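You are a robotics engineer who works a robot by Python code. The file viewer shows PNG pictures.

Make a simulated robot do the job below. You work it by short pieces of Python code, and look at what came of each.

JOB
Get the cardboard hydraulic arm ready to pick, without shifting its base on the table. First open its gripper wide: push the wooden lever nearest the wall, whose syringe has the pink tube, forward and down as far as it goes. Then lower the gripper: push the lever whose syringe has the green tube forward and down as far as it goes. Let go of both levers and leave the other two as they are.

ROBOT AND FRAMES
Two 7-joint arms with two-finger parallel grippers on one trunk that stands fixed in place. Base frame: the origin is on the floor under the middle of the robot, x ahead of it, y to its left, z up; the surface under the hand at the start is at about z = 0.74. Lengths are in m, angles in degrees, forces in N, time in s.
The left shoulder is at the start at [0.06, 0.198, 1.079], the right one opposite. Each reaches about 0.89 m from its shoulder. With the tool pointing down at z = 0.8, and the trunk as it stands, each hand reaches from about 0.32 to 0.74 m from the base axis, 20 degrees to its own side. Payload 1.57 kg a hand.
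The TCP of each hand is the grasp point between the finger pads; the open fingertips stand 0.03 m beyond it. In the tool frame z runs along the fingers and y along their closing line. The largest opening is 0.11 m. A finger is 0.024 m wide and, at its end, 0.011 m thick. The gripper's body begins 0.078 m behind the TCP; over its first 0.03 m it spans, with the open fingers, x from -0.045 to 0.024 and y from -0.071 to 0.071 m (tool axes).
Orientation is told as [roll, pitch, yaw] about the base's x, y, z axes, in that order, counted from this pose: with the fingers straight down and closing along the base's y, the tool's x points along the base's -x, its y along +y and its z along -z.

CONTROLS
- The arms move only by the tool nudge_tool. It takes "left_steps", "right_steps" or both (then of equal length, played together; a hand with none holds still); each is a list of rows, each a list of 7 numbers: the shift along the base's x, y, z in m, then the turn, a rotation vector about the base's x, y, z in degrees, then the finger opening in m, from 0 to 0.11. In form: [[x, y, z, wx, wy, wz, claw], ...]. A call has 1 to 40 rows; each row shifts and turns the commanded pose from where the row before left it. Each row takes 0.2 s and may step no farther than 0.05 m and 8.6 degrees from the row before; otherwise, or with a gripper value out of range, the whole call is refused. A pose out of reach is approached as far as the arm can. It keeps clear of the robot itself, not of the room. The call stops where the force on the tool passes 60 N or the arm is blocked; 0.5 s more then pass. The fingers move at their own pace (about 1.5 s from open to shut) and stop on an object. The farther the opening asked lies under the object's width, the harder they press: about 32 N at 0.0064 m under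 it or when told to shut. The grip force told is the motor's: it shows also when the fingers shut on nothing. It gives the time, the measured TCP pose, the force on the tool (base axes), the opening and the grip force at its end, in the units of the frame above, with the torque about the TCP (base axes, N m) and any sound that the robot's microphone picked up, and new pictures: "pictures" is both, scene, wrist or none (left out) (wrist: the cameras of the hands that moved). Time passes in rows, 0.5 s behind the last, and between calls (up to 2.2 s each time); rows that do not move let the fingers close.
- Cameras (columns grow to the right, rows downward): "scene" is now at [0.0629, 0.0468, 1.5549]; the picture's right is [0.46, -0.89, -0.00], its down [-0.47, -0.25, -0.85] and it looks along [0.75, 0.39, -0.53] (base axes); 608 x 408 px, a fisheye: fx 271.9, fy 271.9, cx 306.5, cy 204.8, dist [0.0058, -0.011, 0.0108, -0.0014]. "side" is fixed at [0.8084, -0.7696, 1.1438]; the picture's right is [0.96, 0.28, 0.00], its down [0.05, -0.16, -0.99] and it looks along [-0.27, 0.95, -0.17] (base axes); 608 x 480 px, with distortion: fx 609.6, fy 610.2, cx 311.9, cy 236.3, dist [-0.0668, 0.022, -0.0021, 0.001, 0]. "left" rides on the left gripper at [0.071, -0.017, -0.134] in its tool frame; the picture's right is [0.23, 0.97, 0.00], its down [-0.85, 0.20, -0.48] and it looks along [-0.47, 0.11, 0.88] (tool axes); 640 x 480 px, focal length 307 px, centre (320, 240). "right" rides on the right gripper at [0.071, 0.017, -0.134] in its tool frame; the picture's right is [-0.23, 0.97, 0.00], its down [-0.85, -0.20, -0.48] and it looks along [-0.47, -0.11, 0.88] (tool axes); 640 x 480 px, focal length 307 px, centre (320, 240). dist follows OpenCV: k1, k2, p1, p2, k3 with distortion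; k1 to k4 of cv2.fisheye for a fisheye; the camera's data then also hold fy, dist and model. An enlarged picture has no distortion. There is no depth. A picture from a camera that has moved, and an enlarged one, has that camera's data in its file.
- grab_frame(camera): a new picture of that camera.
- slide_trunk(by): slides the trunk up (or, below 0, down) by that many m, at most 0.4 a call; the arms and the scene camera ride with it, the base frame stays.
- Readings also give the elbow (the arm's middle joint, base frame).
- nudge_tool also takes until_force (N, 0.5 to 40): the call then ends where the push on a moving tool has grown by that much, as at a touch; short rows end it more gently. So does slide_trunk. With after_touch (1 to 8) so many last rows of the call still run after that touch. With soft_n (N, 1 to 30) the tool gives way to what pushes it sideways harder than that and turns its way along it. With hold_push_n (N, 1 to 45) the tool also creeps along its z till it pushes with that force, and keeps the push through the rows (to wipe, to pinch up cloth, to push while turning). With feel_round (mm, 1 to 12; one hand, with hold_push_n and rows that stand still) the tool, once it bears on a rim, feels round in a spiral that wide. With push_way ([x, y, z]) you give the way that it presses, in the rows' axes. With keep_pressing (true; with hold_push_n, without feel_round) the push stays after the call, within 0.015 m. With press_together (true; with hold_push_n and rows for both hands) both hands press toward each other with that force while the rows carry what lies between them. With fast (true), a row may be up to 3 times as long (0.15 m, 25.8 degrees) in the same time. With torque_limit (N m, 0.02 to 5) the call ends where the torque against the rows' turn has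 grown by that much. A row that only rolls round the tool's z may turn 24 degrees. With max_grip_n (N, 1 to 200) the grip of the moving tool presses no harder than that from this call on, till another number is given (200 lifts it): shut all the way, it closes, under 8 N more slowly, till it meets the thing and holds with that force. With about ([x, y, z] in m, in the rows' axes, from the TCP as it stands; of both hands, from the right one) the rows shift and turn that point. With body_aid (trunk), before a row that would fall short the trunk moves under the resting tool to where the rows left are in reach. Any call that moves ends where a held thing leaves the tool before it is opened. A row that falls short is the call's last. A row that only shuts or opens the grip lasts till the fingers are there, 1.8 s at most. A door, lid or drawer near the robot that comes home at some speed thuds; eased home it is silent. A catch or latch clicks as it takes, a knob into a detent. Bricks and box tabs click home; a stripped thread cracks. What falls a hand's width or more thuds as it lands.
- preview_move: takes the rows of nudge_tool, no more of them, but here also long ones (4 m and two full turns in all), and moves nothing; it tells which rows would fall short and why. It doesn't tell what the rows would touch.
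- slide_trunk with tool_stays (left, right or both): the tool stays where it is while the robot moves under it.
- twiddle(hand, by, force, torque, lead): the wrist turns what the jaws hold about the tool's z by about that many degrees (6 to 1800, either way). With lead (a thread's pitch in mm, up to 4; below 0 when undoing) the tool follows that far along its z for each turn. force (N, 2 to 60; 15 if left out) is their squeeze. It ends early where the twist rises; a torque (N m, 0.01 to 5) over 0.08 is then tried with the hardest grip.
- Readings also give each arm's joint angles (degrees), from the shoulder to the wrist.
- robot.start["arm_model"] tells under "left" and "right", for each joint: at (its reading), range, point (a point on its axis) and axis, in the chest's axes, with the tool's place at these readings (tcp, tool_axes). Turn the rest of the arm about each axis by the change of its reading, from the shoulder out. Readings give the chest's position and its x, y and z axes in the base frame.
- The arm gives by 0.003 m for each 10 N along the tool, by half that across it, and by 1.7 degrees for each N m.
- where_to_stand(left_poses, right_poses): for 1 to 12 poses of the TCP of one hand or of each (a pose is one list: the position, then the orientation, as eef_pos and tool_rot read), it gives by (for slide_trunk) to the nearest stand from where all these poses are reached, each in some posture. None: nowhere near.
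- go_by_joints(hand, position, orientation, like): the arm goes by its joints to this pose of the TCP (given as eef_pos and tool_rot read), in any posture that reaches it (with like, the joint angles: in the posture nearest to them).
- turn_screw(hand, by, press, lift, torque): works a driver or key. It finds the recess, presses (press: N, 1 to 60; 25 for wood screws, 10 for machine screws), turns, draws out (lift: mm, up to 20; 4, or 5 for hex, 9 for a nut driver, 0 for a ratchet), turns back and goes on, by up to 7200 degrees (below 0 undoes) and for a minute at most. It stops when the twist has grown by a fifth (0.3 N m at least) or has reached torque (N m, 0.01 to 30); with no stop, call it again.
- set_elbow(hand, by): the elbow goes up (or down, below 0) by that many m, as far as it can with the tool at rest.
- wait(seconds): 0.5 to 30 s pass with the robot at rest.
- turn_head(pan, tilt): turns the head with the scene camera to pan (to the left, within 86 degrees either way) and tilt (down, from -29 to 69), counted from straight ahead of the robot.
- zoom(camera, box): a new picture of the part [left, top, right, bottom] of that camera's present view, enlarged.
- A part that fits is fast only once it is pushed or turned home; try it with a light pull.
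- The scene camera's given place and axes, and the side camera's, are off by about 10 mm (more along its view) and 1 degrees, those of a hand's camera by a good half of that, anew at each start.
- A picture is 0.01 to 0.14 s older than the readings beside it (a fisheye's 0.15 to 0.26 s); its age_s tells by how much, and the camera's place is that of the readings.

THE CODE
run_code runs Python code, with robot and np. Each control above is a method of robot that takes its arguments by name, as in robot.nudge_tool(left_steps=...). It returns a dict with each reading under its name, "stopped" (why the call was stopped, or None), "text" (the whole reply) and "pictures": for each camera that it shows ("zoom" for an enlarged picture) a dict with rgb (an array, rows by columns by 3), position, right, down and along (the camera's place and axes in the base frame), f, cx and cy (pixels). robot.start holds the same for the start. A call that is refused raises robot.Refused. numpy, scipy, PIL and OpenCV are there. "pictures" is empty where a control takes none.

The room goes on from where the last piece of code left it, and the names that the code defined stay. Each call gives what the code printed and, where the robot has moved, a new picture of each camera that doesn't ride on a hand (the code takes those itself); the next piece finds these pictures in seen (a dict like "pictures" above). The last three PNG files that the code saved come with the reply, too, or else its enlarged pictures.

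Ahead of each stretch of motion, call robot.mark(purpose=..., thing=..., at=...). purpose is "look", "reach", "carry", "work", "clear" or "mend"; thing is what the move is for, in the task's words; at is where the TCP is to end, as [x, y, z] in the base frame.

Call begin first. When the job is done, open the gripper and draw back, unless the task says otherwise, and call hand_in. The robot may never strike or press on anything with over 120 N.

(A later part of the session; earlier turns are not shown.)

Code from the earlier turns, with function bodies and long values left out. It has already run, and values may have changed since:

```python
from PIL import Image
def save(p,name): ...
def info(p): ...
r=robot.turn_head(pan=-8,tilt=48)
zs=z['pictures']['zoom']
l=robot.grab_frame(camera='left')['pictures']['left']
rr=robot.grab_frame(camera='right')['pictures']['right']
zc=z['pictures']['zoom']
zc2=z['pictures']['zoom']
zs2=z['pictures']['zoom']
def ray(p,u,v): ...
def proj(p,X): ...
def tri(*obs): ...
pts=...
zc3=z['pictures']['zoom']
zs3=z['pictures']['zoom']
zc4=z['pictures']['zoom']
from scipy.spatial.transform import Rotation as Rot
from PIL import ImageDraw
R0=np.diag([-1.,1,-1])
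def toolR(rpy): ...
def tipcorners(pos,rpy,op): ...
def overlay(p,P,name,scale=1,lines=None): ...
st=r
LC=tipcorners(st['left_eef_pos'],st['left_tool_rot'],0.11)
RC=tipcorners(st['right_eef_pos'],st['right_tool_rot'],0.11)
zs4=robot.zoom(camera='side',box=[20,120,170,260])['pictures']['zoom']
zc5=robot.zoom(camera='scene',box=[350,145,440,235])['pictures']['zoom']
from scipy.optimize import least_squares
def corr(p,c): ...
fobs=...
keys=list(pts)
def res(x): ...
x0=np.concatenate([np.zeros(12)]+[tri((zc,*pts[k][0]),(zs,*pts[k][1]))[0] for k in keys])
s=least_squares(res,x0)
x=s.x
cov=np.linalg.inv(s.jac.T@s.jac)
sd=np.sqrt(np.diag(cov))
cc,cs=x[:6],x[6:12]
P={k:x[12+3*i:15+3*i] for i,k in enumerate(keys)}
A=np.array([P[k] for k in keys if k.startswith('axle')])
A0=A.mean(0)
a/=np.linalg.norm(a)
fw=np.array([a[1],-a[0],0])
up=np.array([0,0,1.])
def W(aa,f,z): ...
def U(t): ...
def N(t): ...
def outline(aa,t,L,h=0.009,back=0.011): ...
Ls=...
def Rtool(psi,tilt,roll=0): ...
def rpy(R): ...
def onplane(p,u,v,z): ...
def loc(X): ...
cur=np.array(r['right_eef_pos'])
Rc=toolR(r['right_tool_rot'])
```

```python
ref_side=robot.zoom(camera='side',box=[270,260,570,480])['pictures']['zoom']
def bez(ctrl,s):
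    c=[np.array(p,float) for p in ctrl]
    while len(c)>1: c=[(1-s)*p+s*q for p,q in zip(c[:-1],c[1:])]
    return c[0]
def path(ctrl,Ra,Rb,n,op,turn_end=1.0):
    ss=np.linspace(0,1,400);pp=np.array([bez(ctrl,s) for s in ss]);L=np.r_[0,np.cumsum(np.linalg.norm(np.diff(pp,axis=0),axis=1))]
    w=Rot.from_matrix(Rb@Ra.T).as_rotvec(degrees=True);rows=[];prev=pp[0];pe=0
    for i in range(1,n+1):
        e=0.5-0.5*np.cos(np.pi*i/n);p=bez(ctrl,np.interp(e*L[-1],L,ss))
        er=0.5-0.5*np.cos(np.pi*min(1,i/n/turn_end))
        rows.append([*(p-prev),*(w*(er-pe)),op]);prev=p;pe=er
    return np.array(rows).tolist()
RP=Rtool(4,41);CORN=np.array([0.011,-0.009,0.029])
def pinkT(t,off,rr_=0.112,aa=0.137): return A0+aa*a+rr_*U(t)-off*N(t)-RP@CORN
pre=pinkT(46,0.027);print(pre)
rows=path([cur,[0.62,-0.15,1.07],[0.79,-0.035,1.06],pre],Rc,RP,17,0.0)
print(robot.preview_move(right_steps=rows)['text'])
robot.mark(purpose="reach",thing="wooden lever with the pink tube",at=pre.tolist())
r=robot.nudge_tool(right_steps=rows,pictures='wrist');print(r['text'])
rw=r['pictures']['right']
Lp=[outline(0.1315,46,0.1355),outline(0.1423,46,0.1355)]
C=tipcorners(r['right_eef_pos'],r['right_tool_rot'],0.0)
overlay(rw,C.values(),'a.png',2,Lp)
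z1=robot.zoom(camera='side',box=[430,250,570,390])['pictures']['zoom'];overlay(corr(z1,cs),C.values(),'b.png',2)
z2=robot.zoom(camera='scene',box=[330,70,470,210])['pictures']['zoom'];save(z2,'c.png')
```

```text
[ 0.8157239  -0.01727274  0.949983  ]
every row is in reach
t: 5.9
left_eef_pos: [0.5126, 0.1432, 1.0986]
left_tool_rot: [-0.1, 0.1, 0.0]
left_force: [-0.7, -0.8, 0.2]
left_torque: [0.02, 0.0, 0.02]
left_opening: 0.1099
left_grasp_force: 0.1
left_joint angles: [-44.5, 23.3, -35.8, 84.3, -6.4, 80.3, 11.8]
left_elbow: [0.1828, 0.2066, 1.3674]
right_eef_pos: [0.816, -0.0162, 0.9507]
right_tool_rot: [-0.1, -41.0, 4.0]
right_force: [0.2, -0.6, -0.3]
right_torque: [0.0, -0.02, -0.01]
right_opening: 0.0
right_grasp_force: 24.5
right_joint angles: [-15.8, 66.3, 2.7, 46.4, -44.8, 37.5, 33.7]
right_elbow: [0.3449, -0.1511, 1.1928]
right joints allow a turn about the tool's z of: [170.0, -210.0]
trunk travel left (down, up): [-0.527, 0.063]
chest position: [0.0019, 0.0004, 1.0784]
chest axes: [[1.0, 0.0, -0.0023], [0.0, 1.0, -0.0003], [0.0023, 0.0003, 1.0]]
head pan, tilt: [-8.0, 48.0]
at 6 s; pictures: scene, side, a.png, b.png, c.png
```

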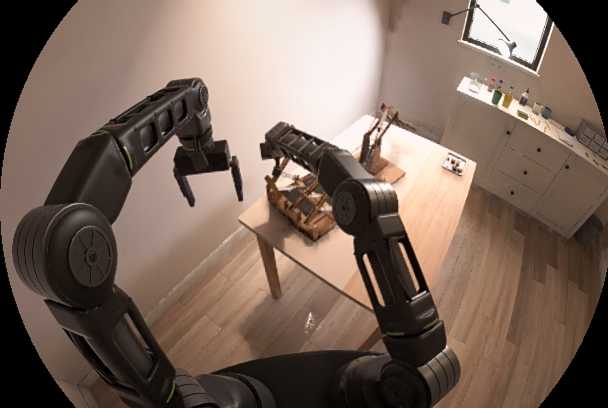

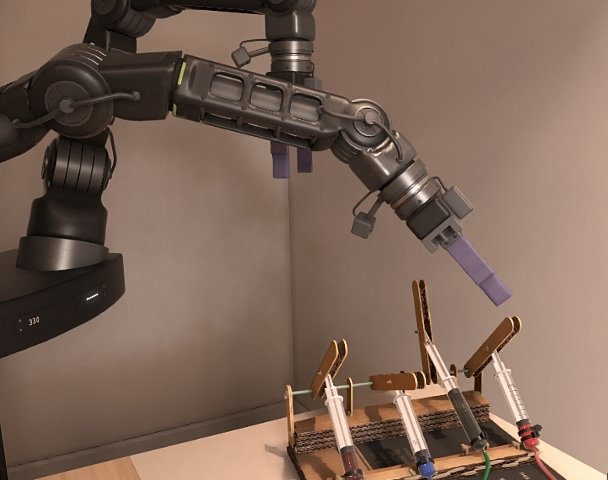

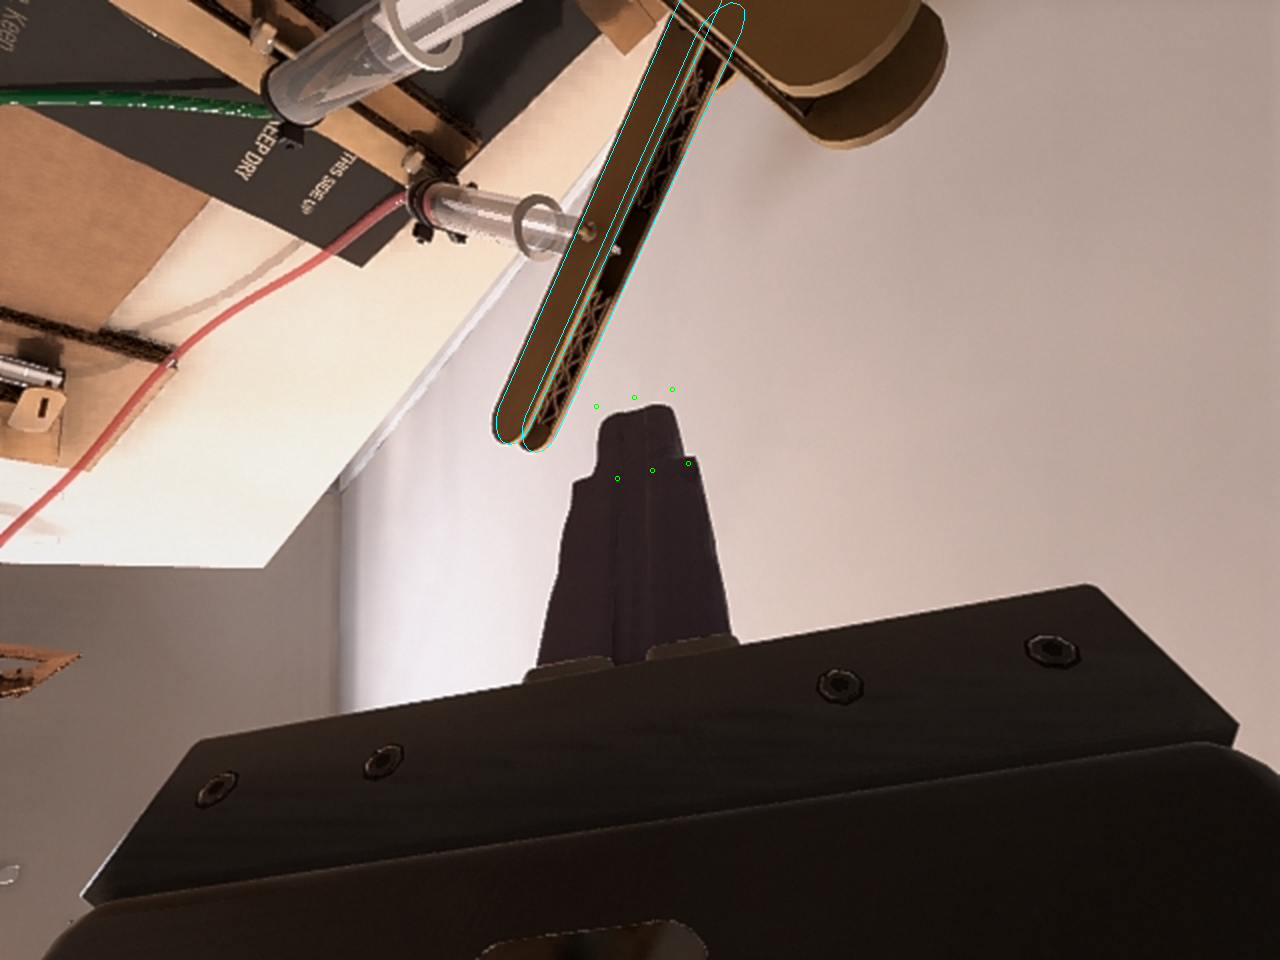

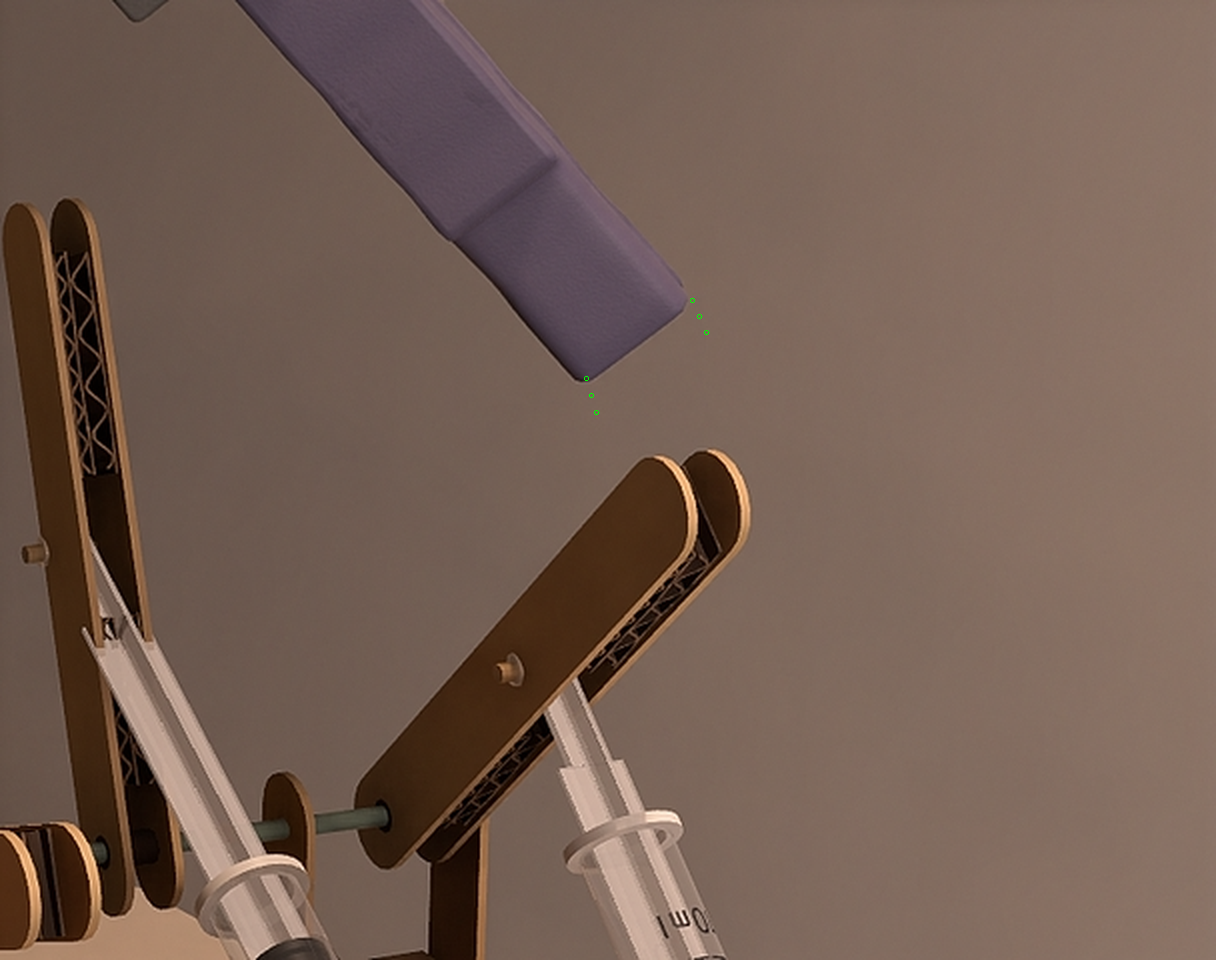

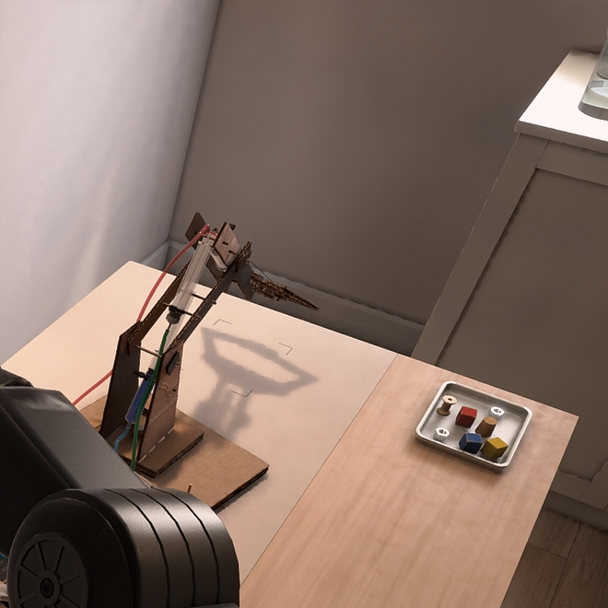

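```python
stA=st;stB=r
def fp(s_,hand,sy,sx,yy,L,hw): return np.array(s_[hand+'_eef_pos'])+toolR(s_[hand+'_tool_rot'])@np.array([sx*hw,sy*yy,L])
def corrh(p,c,Rt): return corr(p,np.r_[Rt@c[:3],Rt@c[3:]])
h2=lambda u,v:(u/2-0.5,v/2-0.5)
fo=[('s',zs3,stA,'left',-1,-1,.055,(302,391)),('s',zs3,stA,'left',1,-1,.055,(387,371)),('s',zs3,stA,'left',1,1,.055,(333,370)),
('s',zs4,stA,'right',-1,-1,.055,(235,432)),('s',zs4,stA,'right',1,-1,.055,(463,367)),('s',zs4,stA,'right',1,1,.055,(398,365)),
('c',zc4,stA,'left',1,-1,.055,(244,463)),('c',zc4,stA,'left',1,1,.055,(236,507)),('c',zc4,stA,'left',-1,1,.055,(515,478)),
('c',zc5,stA,'right',-1,-1,.055,(347,429)),('c',zc5,stA,'right',-1,1,.055,(369,472)),('c',zc5,stA,'right',1,1,.055,(101,503)),
('s',z1,stB,'right',-1,1,.009,h2(582,386)),('s',z1,stB,'right',-1,-1,.009,h2(690,306)),
('h',rr,stA,'right',-1,1,.055,(224,226)),('h',rr,stA,'right',-1,-1,.055,(239,257)),('h',rr,stA,'right',1,1,.055,(417,183)),('h',rr,stA,'right',1,-1,.055,(419,221)),
('h',rw,stB,'right',1,1,0,h2(637,408))]
ho={'pink near':h2(505,443),'pink far':h2(531,449),'pink pin':h2(586,229),'pink nozzle':h2(405,198),'green nozzle':h2(262,110)}
def res2(x):
    cc,cs,ch=x[:6],x[6:12],x[12:18];L,hw=x[18:20];o=[]
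    for w,p,s_,hand,sy,sx,yy,uv in fo:
        q=corrh(p,ch,toolR(s_['right_tool_rot'])) if w=='h' else corr(p,cc if w=='c' else cs)
        o+=list((proj(q,fp(s_,hand,sy,sx,yy,L,hw))-uv)/2)
    for i,k in enumerate(keys):
        X=x[20+3*i:23+3*i]
        o+=list((proj(corr(zc,cc),X)-pts[k][0])/2);o+=list((proj(corr(zs,cs),X)-pts[k][1])/2)
        if k in ho: o+=list((proj(corrh(rw,ch,toolR(stB['right_tool_rot'])),X)-ho[k])/2)
    ax=[x[22+3*i] for i,k in enumerate(keys) if k.startswith('axle')]
    o+=list((np.array(ax)-np.mean(ax))/0.001)
    for c in(cc,cs): o+=list(c[:3]/0.007)+list(c[3:]/0.012)
    o+=list(ch[:3]/0.004)+list(ch[3:]/0.008)+[(L-0.03)/0.004,(hw-0.012)/0.001]
    return np.array(o)
s2=least_squares(res2,np.r_[x[:12],np.zeros(6),0.03,0.012,x[12:]]);x2=s2.x
print(s2.cost,np.round(x2[:20],4))
P2={k:x2[20+3*i:23+3*i] for i,k in enumerate(keys)}
for k in keys: print(k,np.round(P2[k]-P[k],4),loc(P2[k]))
```

```text
30.71851086066758 [ 0.0022  0.006   0.0046 -0.0068  0.0014 -0.0019  0.005  -0.0065 -0.0063
 -0.0036  0.023   0.0014  0.0026 -0.0018  0.0023 -0.0026 -0.0041  0.0039
  0.0277  0.0117]
pink near [ 0.0007 -0.0017 -0.0028] [0.13   0.0943 0.9179]
pink far [ 0.0006 -0.0017 -0.0031] [0.1408 0.0943 0.9178]
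green near [ 0.0004 -0.0013 -0.0008] [ 0.0716 -0.0379  0.941 ]
green far [ 0.0004 -0.0014 -0.0009] [ 0.0823 -0.0378  0.9404]
blue near [ 0.0004 -0.0022 -0.0013] [-0.0044  0.126   0.8743]
blue far [ 0.0004 -0.0023 -0.0013] [0.0052 0.1263 0.8745]
red near [ 0.0006 -0.0016 -0.0005] [-0.0866  0.0953  0.9188]
red far [ 0.0006 -0.0016 -0.0006] [-0.0766  0.0958  0.9187]
axle end [-0.001  -0.0015 -0.0001] [-0.1176  0.0014  0.8215]
red pin [-0.0003 -0.0016 -0.0002] [-0.0886  0.0415  0.8629]
blue pin [-0.0002 -0.002  -0.0008] [-0.0133  0.0651  0.8482]
pink pin [-0.0003 -0.0027 -0.0018] [0.1284 0.0487 0.866 ]
red nozzle [-0.0007 -0.0026 -0.0007] [-0.0839  0.1441  0.7792]
green nozzle [-0.0008 -0.0047 -0.0005] [0.0713 0.1361 0.785 ]
pink nozzle [-0.0012 -0.0035 -0.002 ] [0.1312 0.1457 0.7781]
axle red near [-0.0009 -0.0015 -0.0002] [-8.720e-02  1.000e-04  8.216e-01]
axle blue near [-0.0008 -0.0019 -0.0004] [-7.300e-03  3.000e-04  8.211e-01]
axle green near [-0.0009 -0.0023 -0.0006] [0.0703 0.0028 0.8207]
axle pink near [-0.001  -0.0027 -0.0008] [0.1326 0.0011 0.8208]
at 6 s; pictures: none, as the robot has not moved
```

```python
import cv2
cc,cs,ch=x2[:6],x2[6:12],x2[12:18]
cmdR=pre.copy()
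def rows_from(start,Ts,op=0.0):
    rows=[];prev=np.array(start)
    for T in Ts: rows.append([*(T-prev),0,0,0,op]);prev=T
    return np.array(rows).tolist()
def floc(F): F=np.array(F);return np.round([F@a,F@fw,F[2]],1)
def shift(p,boxes={'post':(20,262,60,330),'stack':(45,345,110,410),'stackR':(410,290,445,345),'red':(110,170,165,240),'blue':(200,240,270,285)}):
    g0=cv2.cvtColor(ref_side['rgb'],cv2.COLOR_RGB2GRAY);g1=cv2.cvtColor(p['rgb'],cv2.COLOR_RGB2GRAY);out={}
    for k,(l_,t,r_,b) in boxes.items():
        m=15;T=cv2.resize(g0[t:b,l_:r_],None,fx=4,fy=4,interpolation=cv2.INTER_CUBIC);S=cv2.resize(g1[t-m:b+m,l_-m:r_+m],None,fx=4,fy=4,interpolation=cv2.INTER_CUBIC)
        _,v,_,lc=cv2.minMaxLoc(cv2.matchTemplate(S,T,cv2.TM_CCOEFF_NORMED));out[k]=(lc[0]/4-m,lc[1]/4-m,round(v,2))
    return out
def look(name='a.png'):
    p=robot.zoom(camera='side',box=[270,260,570,480])['pictures']['zoom'];save(p,name);print(shift(p));return p
Ts=[pinkT(46,o) for o in np.linspace(0.027,0.007,6)[1:]]+[pinkT(t,0.007) for t in np.arange(45,33.9,-1.0)]
robot.mark(purpose="work",thing="wooden lever with the pink tube",at=pinkT(24,0.007).tolist())
r=robot.nudge_tool(right_steps=rows_from(cmdR,Ts),until_force=5,pictures='wrist');print(r['text'])
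print(floc(r['right_force']),np.array(r['right_eef_pos'])-Ts[-1])
save(r['pictures']['right'],'b.png');p=look()
```

```text
t: 9.7
left_eef_pos: [0.5126, 0.1432, 1.0986]
left_tool_rot: [-0.1, 0.1, 0.0]
left_force: [0.0, 0.6, -0.5]
left_torque: [0.01, -0.04, 0.0]
left_opening: 0.1099
left_grasp_force: 0.0
left_joint angles: [-44.4, 23.4, -35.8, 84.2, -6.4, 80.3, 11.8]
left_elbow: [0.1828, 0.2066, 1.3674]
right_eef_pos: [0.8313, -0.0426, 0.9203]
right_tool_rot: [-0.2, -41.0, 3.9]
right_force: [-1.4, -0.5, 0.3]
right_torque: [-0.02, 0.0, -0.01]
right_opening: 0.0
right_grasp_force: 24.9
right_joint angles: [-12.0, 71.1, 3.9, 41.0, -43.7, 36.2, 29.3]
right_elbow: [0.3558, -0.1593, 1.1632]
right joints allow a turn about the tool's z of: [160.0, -210.0]
trunk travel left (down, up): [-0.527, 0.063]
chest position: [0.0016, 0.0003, 1.0784]
chest axes: [[1.0, -0.0001, -0.0021], [0.0001, 1.0, -0.0002], [0.0021, 0.0002, 1.0]]
head pan, tilt: [-8.0, 48.0]
[-1.4 -0.3  0.3] [-0.0010266   0.00032737  0.00120597]
{'post': (0.0, 0.0, 0.99), 'stack': (0.0, 0.0, 0.96), 'stackR': (0.25, 0.0, 0.96), 'red': (0.0, 0.0, 0.99), 'blue': (0.0, 0.0, 0.97)}
at 10 s; pictures: scene, side, b.png, a.png
```

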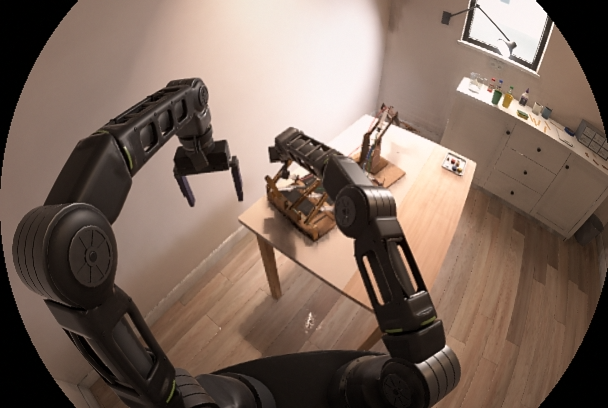

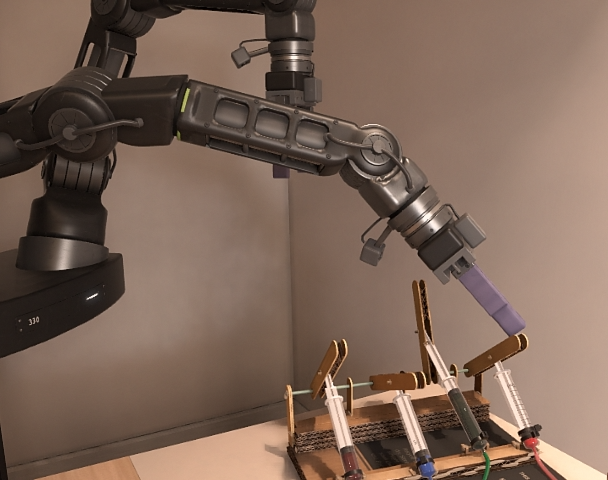

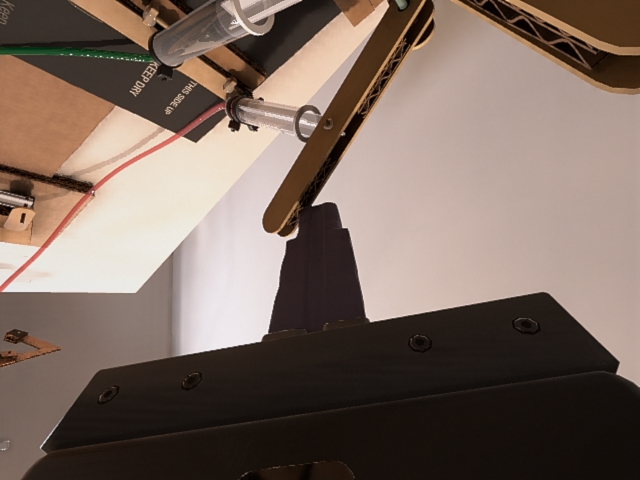

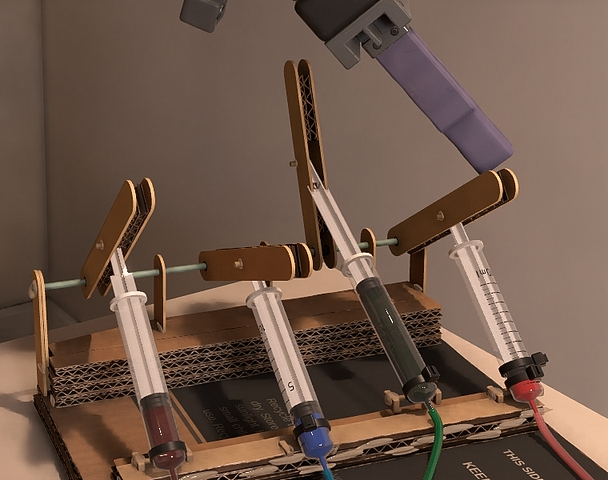

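```python
cmdR=Ts[-1]
angs=np.arange(33.4,14,-0.6)
Ts=[pinkT(t,0.007) for t in angs]
r=robot.nudge_tool(right_steps=rows_from(cmdR,Ts),until_force=4,pictures='wrist');print(r['text'])
def pang(r):
    d=np.array(r['right_eef_pos'])+RP@CORN-A0;return np.round([d@a,np.hypot(d@fw,d[2]),np.degrees(np.arctan2(d[2],d@fw)-np.arctan2(0.007,0.112))],4)
print(floc(r['right_force']),pang(r))
save(r['pictures']['right'],'b.png');p=look()
z1=robot.zoom(camera='side',box=[450,330,580,470])['pictures']['zoom'];save(z1,'c.png')
```

```text
t: 13.2
left_eef_pos: [0.5127, 0.1432, 1.0986]
left_tool_rot: [-0.1, 0.1, 0.0]
left_force: [0.5, -0.8, -0.7]
left_torque: [0.0, 0.0, 0.0]
left_opening: 0.1099
left_grasp_force: 0.1
left_joint angles: [-44.4, 23.4, -35.8, 84.2, -6.4, 80.3, 11.8]
left_elbow: [0.1832, 0.206, 1.3636]
right_eef_pos: [0.8351, -0.0479, 0.9088]
right_tool_rot: [-0.2, -41.0, 3.9]
right_force: [-1.7, 0.4, 3.1]
right_torque: [0.0, 0.03, 0.04]
right_opening: 0.0
right_grasp_force: 24.5
right_joint angles: [-11.1, 72.7, 4.2, 39.2, -43.3, 35.8, 28.0]
right_elbow: [0.361, -0.1627, 1.1527]
right joints allow a turn about the tool's z of: [160.0, -200.0]
trunk travel left (down, up): [-0.528, 0.062]
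chest position: [0.0016, 0.0004, 1.0784]
chest axes: [[1.0, -0.0001, -0.002], [0.0001, 1.0, -0.0003], [0.002, 0.0003, 1.0]]
head pan, tilt: [-8.0, 48.0]
stopped in row 15 (right hand): the force on the tool changed by as much as was asked; the commanded pose now lies on the row's line, as far along as the tool got
[-1.2 -1.3  3.1] [ 0.1366  0.1111 27.9923]
{'post': (0.0, 0.0, 0.98), 'stack': (0.0, 0.0, 0.96), 'stackR': (0.25, 0.0, 0.96), 'red': (0.0, 0.0, 0.99), 'blue': (0.0, 0.0, 0.96)}
at 13 s; pictures: scene, side, b.png, a.png, c.png
```

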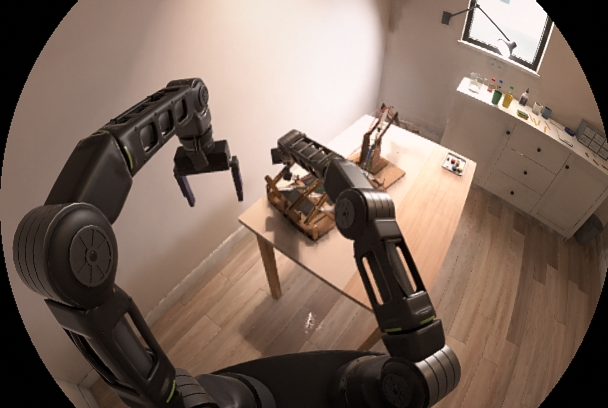

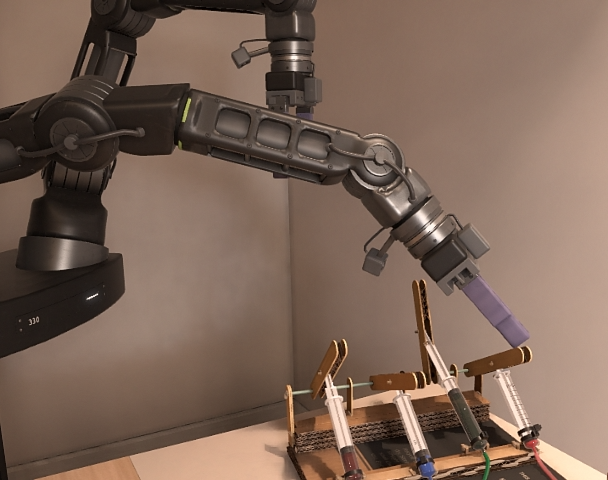

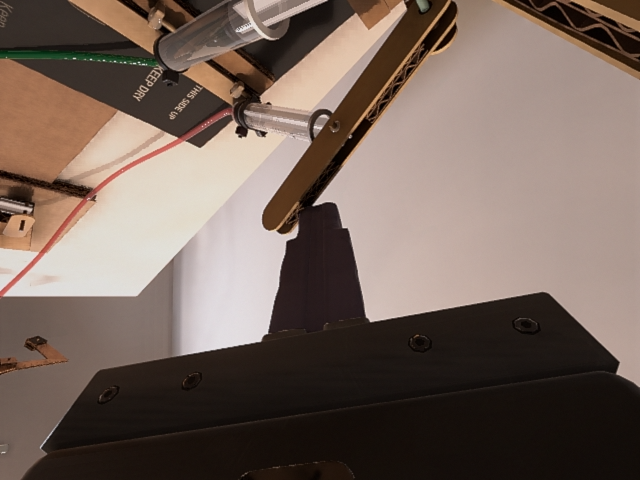

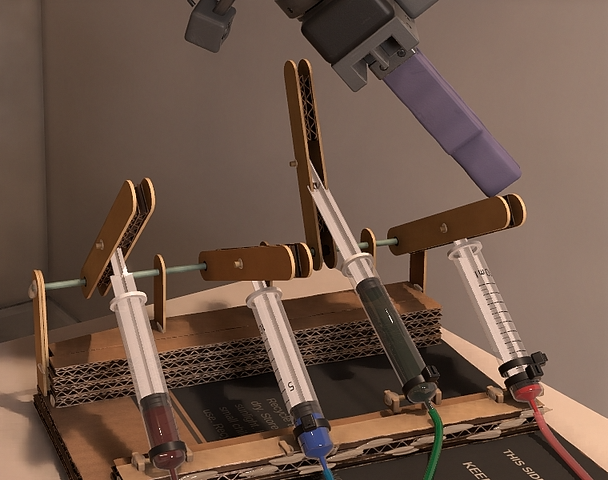

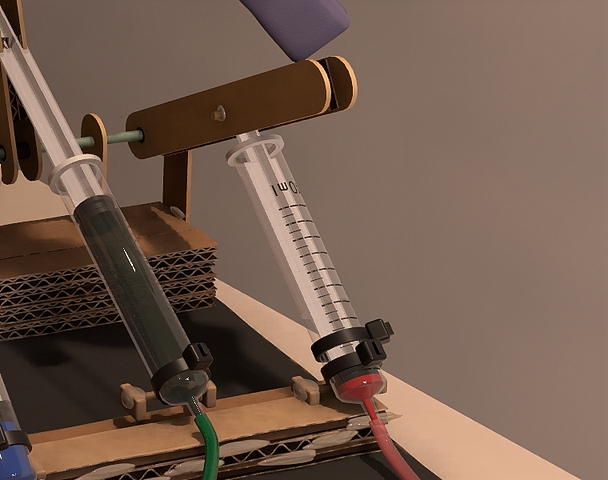

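```python
zp0=robot.zoom(camera='side',box=[495,405,570,465])['pictures']['zoom'];save(zp0,'a.png')
z2=robot.zoom(camera='scene',box=[355,90,435,170])['pictures']['zoom'];save(z2,'b.png')
psiF=np.degrees(np.arctan2(fw[1],fw[0]))
curL=np.array(r['left_eef_pos']);RcL=toolR(r['left_tool_rot'])
A1=A0+0.0012*fw-0.0006*up
def greenT(t,R,gap=0.0,rr_=0.106,aa=0.0768):
    # put the leading end edge of the shut fingers on the lever's back face
    E=[R@np.array([sx*0.011,0,0.027]) for sx in(-1,1)]
    mid=(E[0]+E[1])/2;lead=max((e-mid)@N(t) for e in E)
    return A1+aa*a+rr_*U(t)-(0.009+gap+lead)*N(t)-mid
for tilt in(50,55,60,65):
    R=Rtool(psiF,tilt);rows=[];prev=curL;first=True
    for t,g in((108,0.02),(90,0),(70,0),(50,0),(40,0),(30,0),(22,0)):
        T=greenT(t,R,g,0.1);w=Rot.from_matrix(R@RcL.T).as_rotvec(degrees=True) if first else np.zeros(3);first=False
        rows.append([*(T-prev),*w,0.0]);prev=T
    print(tilt,np.round(T,3),robot.preview_move(left_steps=np.array(rows).tolist(),right_steps=[[-0.3,-0.25,0.15,0,0,0,0]]+[[0]*7]*6)['text'])
```

```text
50 [ 0.782 -0.066  0.889] every row is in reach
55 [ 0.781 -0.065  0.888] every row is in reach
60 [ 0.78  -0.063  0.887] every row is in reach
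65 [ 0.779 -0.062  0.885] every row is in reach
at 13 s; pictures: scene, side, a.png, b.png
```

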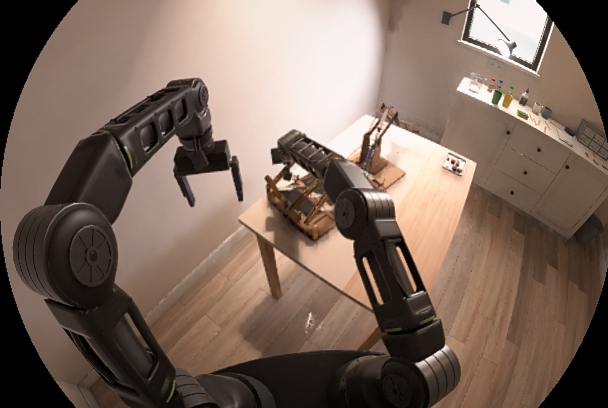

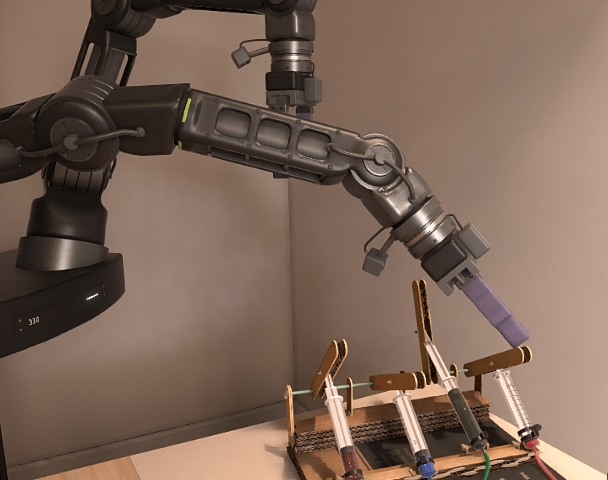

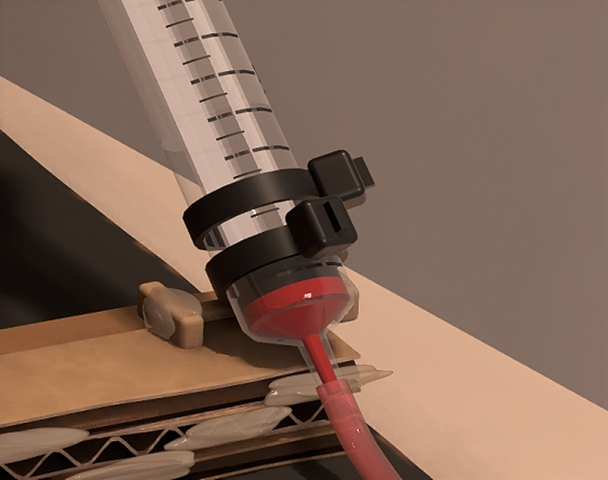

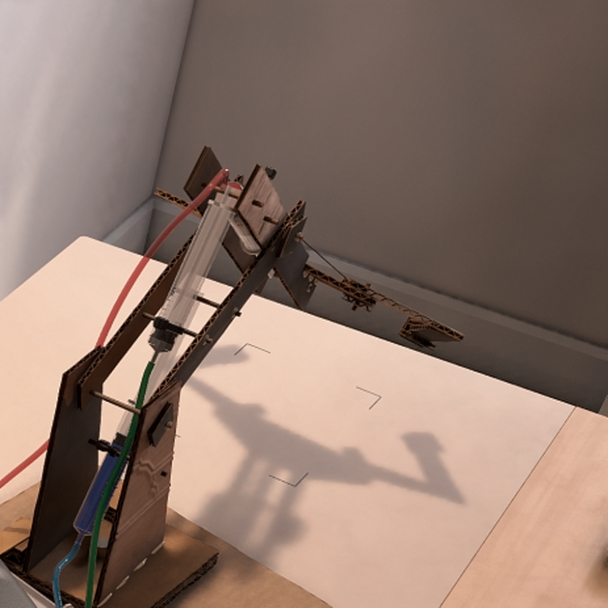

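```python
r=robot.nudge_tool(right_steps=[[*(0.0006*N(24)).tolist(),0,0,0,0.0]]*7,until_force=4);print(r['stopped'],r['right_eef_pos'])
print(floc(r['right_force']),pang(r))
zp1=robot.zoom(camera='side',box=[495,405,570,465])['pictures']['zoom'];save(zp1,'b.png');p=look()
```

```text
stopped in row 5 (right hand): the force on the tool changed by as much as was asked; the commanded pose now lies on the row's line, as far along as the tool got [0.8347, -0.048, 0.9101]
[ 0.8 -0.5  2.1] [ 0.1362  0.1116 28.5967]
{'post': (0.0, 0.0, 0.98), 'stack': (0.0, 0.0, 0.96), 'stackR': (0.25, 0.0, 0.96), 'red': (0.0, 0.0, 0.99), 'blue': (0.0, 0.0, 0.96)}
at 15 s; pictures: scene, side, b.png, a.png
```

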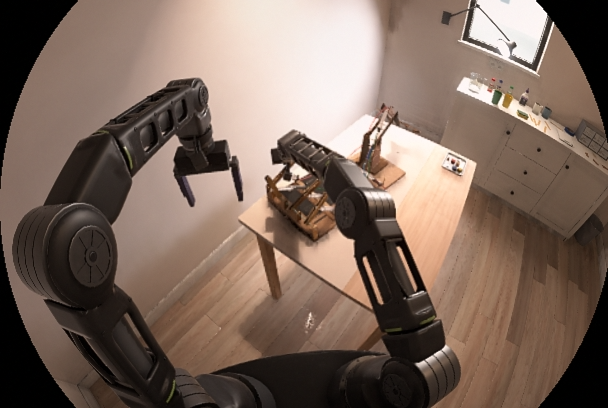

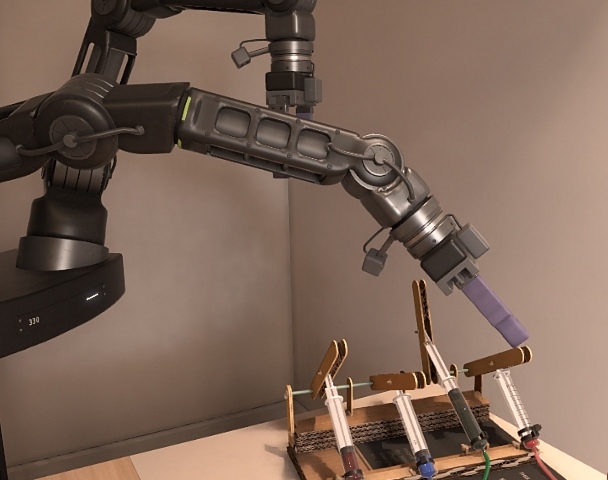

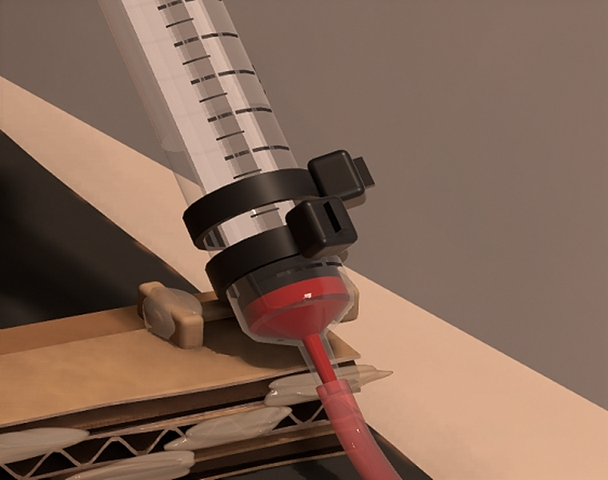

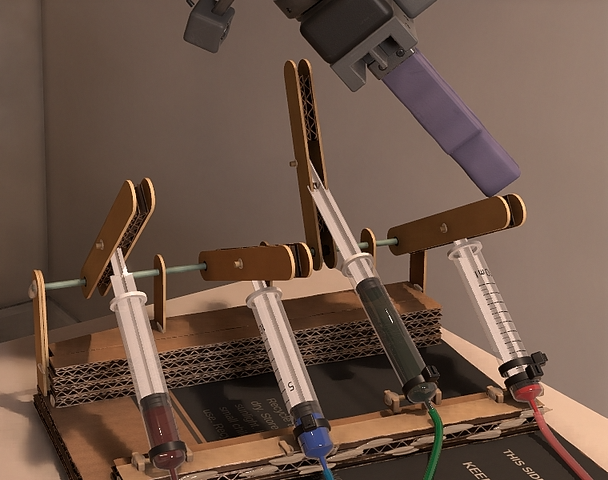

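```python
print('wall',[loc(onplane(l,*uv,0.0)) for uv in((440,172),(620,102),(320,236))])
wall_a=min(loc(onplane(l,*uv,0.0))[0] for uv in((440,172),(620,102),(320,236)))
cur=np.array(r['right_eef_pos']);endR=np.array([0.50,-0.34,1.02])
rows=path([cur,[0.82,-0.05,1.06],[0.66,-0.22,1.06],endR],RP,Rtool(0,20),15,0.11)
for q in rows[:5]: q[6]=0.0
RG=Rtool(psiF,55);preG=greenT(108,RG,0.018,0.104);print(preG)
robot.mark(purpose="clear",thing="wooden lever with the pink tube",at=endR.tolist())
r=robot.nudge_tool(right_steps=rows);print(r['stopped'],r['right_eef_pos'])
curL=np.array([0.5135,0.1422,1.099])
rowsL=path([curL,[0.58,0.15,1.02],preG-0.06*fw+0.01*up,preG],R0,RG,16,0.0)
print(robot.preview_move(left_steps=rowsL)['text'])
if wall_a>0.22:
    robot.mark(purpose="reach",thing="lever with the green tube",at=preG.tolist())
    r=robot.nudge_tool(left_steps=rowsL,pictures='wrist');print(r['text'])
    C=tipcorners(r['left_eef_pos'],r['left_tool_rot'],0.0)
    overlay(r['pictures']['left'],C.values(),'b.png',2,[outline(0.0716,107.5,0.126),outline(0.0823,107.5,0.126)])
p=look()
z2=robot.zoom(camera='scene',box=[235,135,345,245])['pictures']['zoom'];save(z2,'c.png')
```

```text
wall [array([ 0.3954, -0.6205,  0.    ]), array([ 0.3575, -1.287 ,  0.    ]), array([ 0.5067, -0.0598,  0.    ])]
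[0.6974752  0.06391467 0.92429621]
Traceback (most recent call last):
  File "code13", line 9, in <module>
    r=robot.nudge_tool(right_steps=rows);print(r['stopped'],r['right_eef_pos'])
Refused: row 7 steps farther than a row can; nothing moved
at 15 s; pictures: scene, side
```

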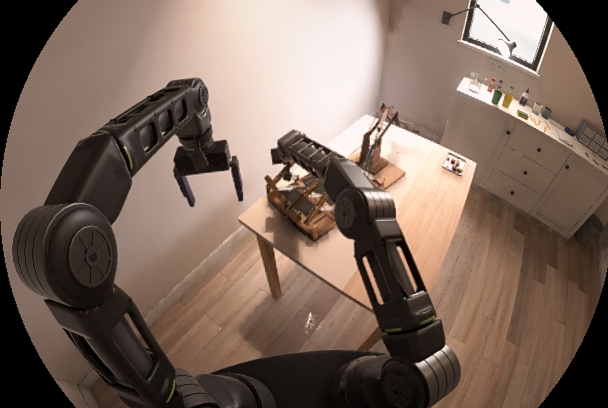

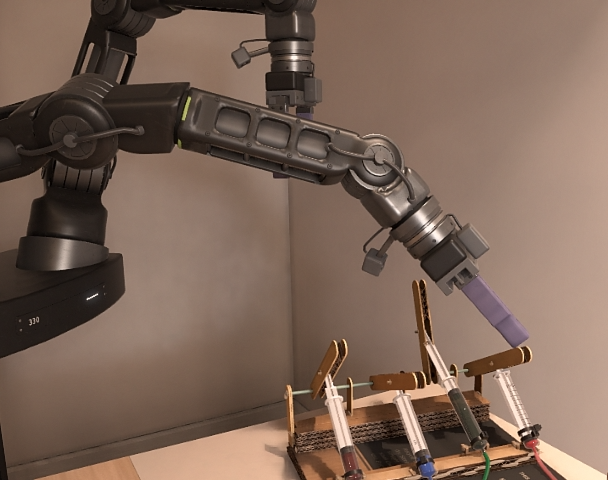

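```python
rows=path([cur,[0.82,-0.05,1.06],[0.66,-0.22,1.06],endR],RP,Rtool(0,20),18,0.11)
for q in rows[:6]: q[6]=0.0
curL=np.array([0.5135,0.1422,1.099])
rowsL=path([curL,[0.58,0.15,1.02],preG-0.06*fw+0.01*up,preG],R0,RG,16,0.0)
for q in(rows,rowsL): q=np.array(q);print(np.linalg.norm(q[:,:3],axis=1).max(),np.linalg.norm(q[:,3:6],axis=1).max())
robot.mark(purpose="clear",thing="wooden lever with the pink tube",at=endR.tolist())
r=robot.nudge_tool(right_steps=rows);print(r['stopped'],r['right_eef_pos'])
pv=robot.preview_move(left_steps=rowsL)['text'];print(pv)
if 'every row' in pv:
    robot.mark(purpose="reach",thing="lever with the green tube",at=preG.tolist())
    r=robot.nudge_tool(left_steps=rowsL,pictures='wrist');print(r['text'])
    C=tipcorners(r['left_eef_pos'],r['left_tool_rot'],0.0)
    overlay(r['pictures']['left'],C.values(),'b.png',2,[outline(0.0716,107.5,0.126),outline(0.0823,107.5,0.126)])
p=look()
z2=robot.zoom(camera='scene',box=[235,135,345,245])['pictures']['zoom'];save(z2,'c.png')
```

```text
0.044199031065429606 1.8557224067597942
0.026922467376902293 7.572224557733971
None [0.4999, -0.341, 1.0185]
every row is in reach
t: 23.7
left_eef_pos: [0.6963, 0.0648, 0.9244]
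left_tool_rot: [-0.2, -54.9, -56.6]
left_force: [0.2, -0.6, -0.4]
left_torque: [-0.01, -0.04, 0.01]
left_opening: 0.0001
left_grasp_force: 24.8
left_joint angles: [15.2, 47.4, 16.2, 83.9, 38.9, 29.7, -99.7]
left_elbow: [0.3032, 0.3127, 1.2313]
right_eef_pos: [0.5, -0.3407, 1.0188]
right_tool_rot: [-0.2, -19.9, 0.0]
right_force: [0.3, 0.2, 0.1]
right_torque: [-0.02, 0.0, 0.01]
right_opening: 0.1099
right_grasp_force: 0.0
right_joint angles: [14.2, 0.9, 2.2, 112.7, -20.9, 43.8, -3.2]
right_elbow: [0.1013, -0.3108, 1.3644]
left joints allow a turn about the tool's z of: [140.0, -290.0]
trunk travel left (down, up): [-0.527, 0.063]
chest position: [0.0014, 0.0006, 1.0785]
chest axes: [[1.0, 0.0, -0.0018], [0.0, 1.0, 0.0002], [0.0018, -0.0002, 1.0]]
head pan, tilt: [-8.0, 48.0]
{'post': (0.0, 0.0, 0.99), 'stack': (0.0, 0.0, 0.96), 'stackR': (0.25, 0.0, 0.96), 'red': (0.0, 0.0, 0.99), 'blue': (0.0, 0.0, 0.97)}
at 24 s; pictures: scene, side, b.png, a.png, c.png
```

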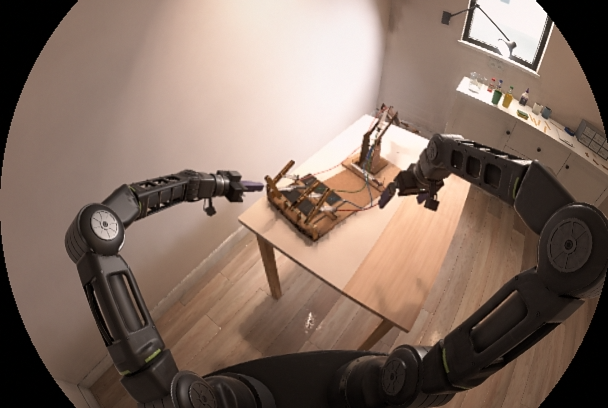

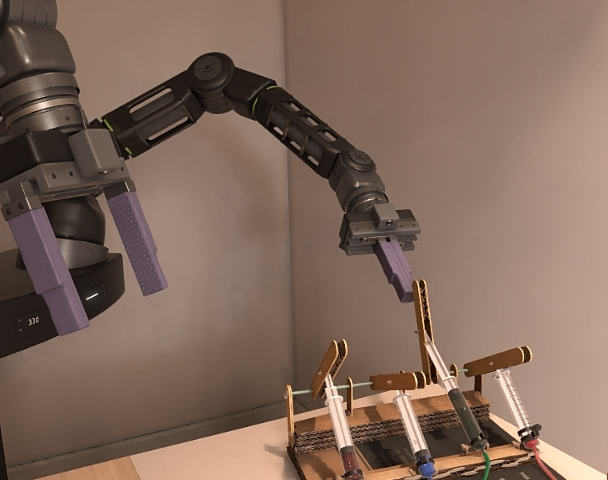

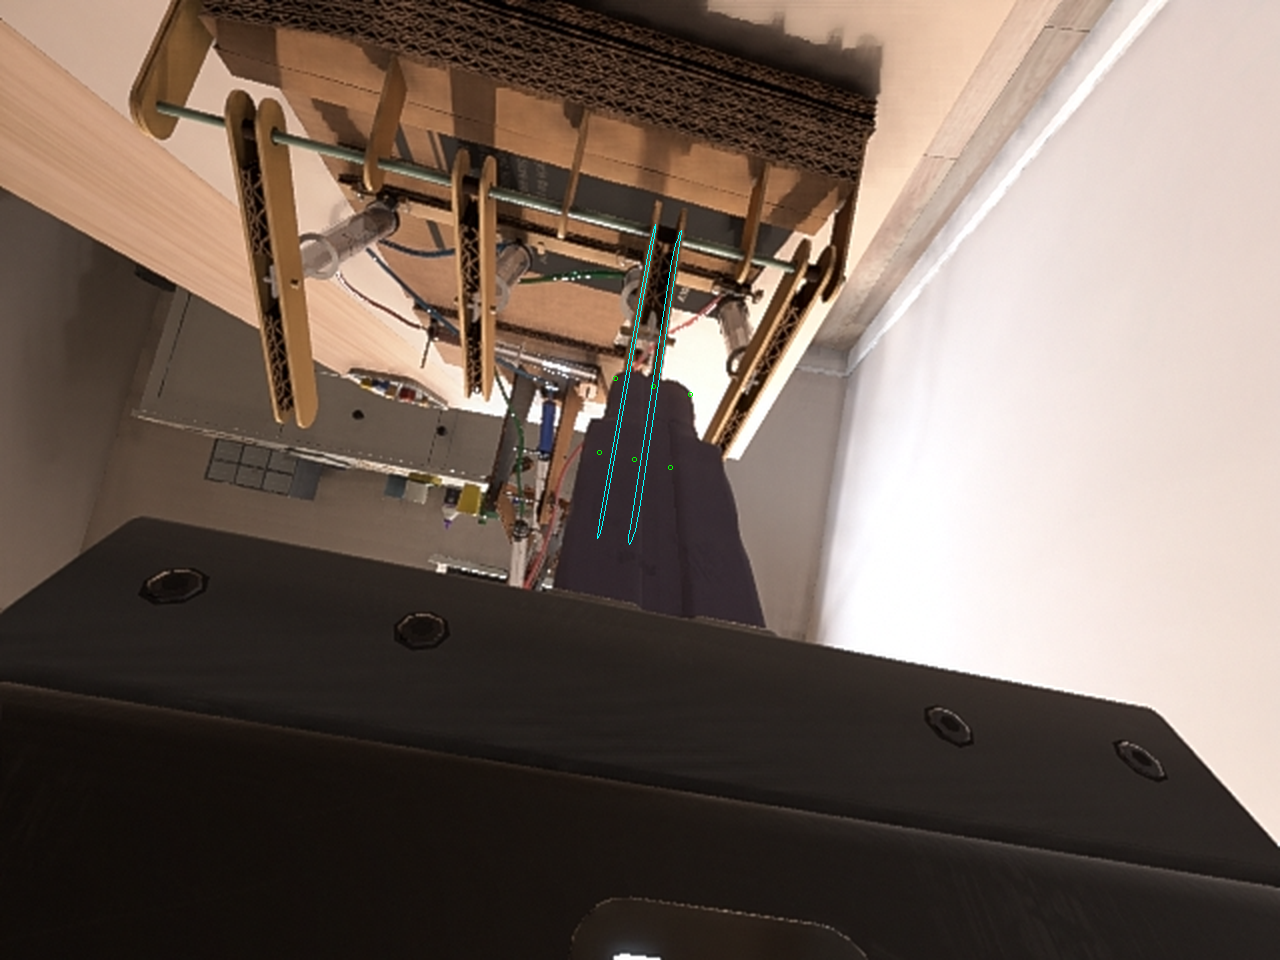

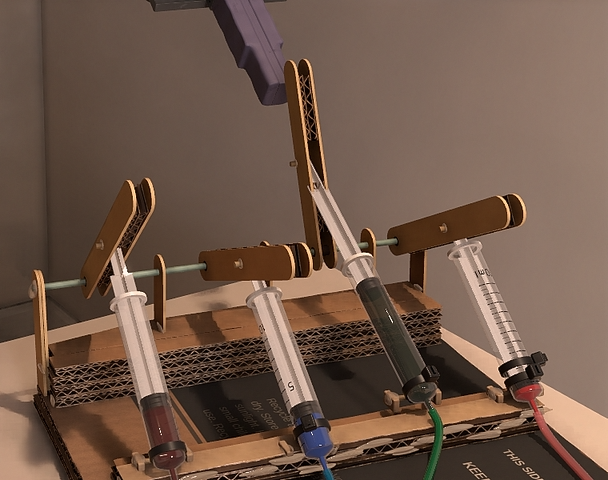

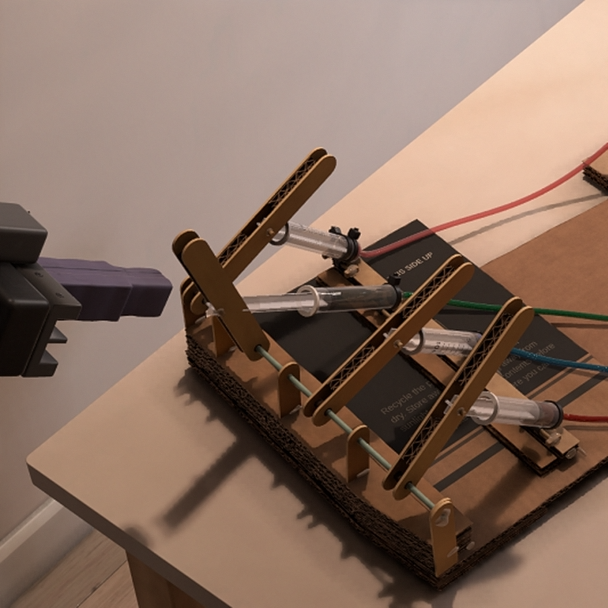

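```python
def rG(t): return np.interp(t,[30,55,108],[0.098,0.099,0.104])
Ts=[greenT(108,RG,g,0.104) for g in(0.0135,0.009,0.0045,0.001)]+[greenT(t,RG,0,rG(t)) for t in np.arange(106.6,89.9,-1.66)]
robot.mark(purpose="work",thing="lever with the green tube",at=greenT(35,RG,0,rG(35)).tolist())
r=robot.nudge_tool(left_steps=rows_from(preG,Ts),until_force=4);print(r['stopped'],r['left_eef_pos'],floc(r['left_force']),np.array(r['left_eef_pos'])-Ts[-1])
cmdL=Ts[-1];p=look()
z2=robot.zoom(camera='scene',box=[235,135,345,245])['pictures']['zoom'];save(z2,'c.png')
```

```text
None [0.7238, 0.0238, 0.9389] [-0.9 -3.9  0.7] [-0.00130914  0.00258552  0.00015361]
{'post': (1.5, 0.0, 0.97), 'stack': (1.5, 0.25, 0.94), 'stackR': (2.0, 0.5, 0.9), 'red': (1.5, 0.25, 0.98), 'blue': (1.5, 0.0, 0.97)}
at 27 s; pictures: scene, side, a.png, c.png
```

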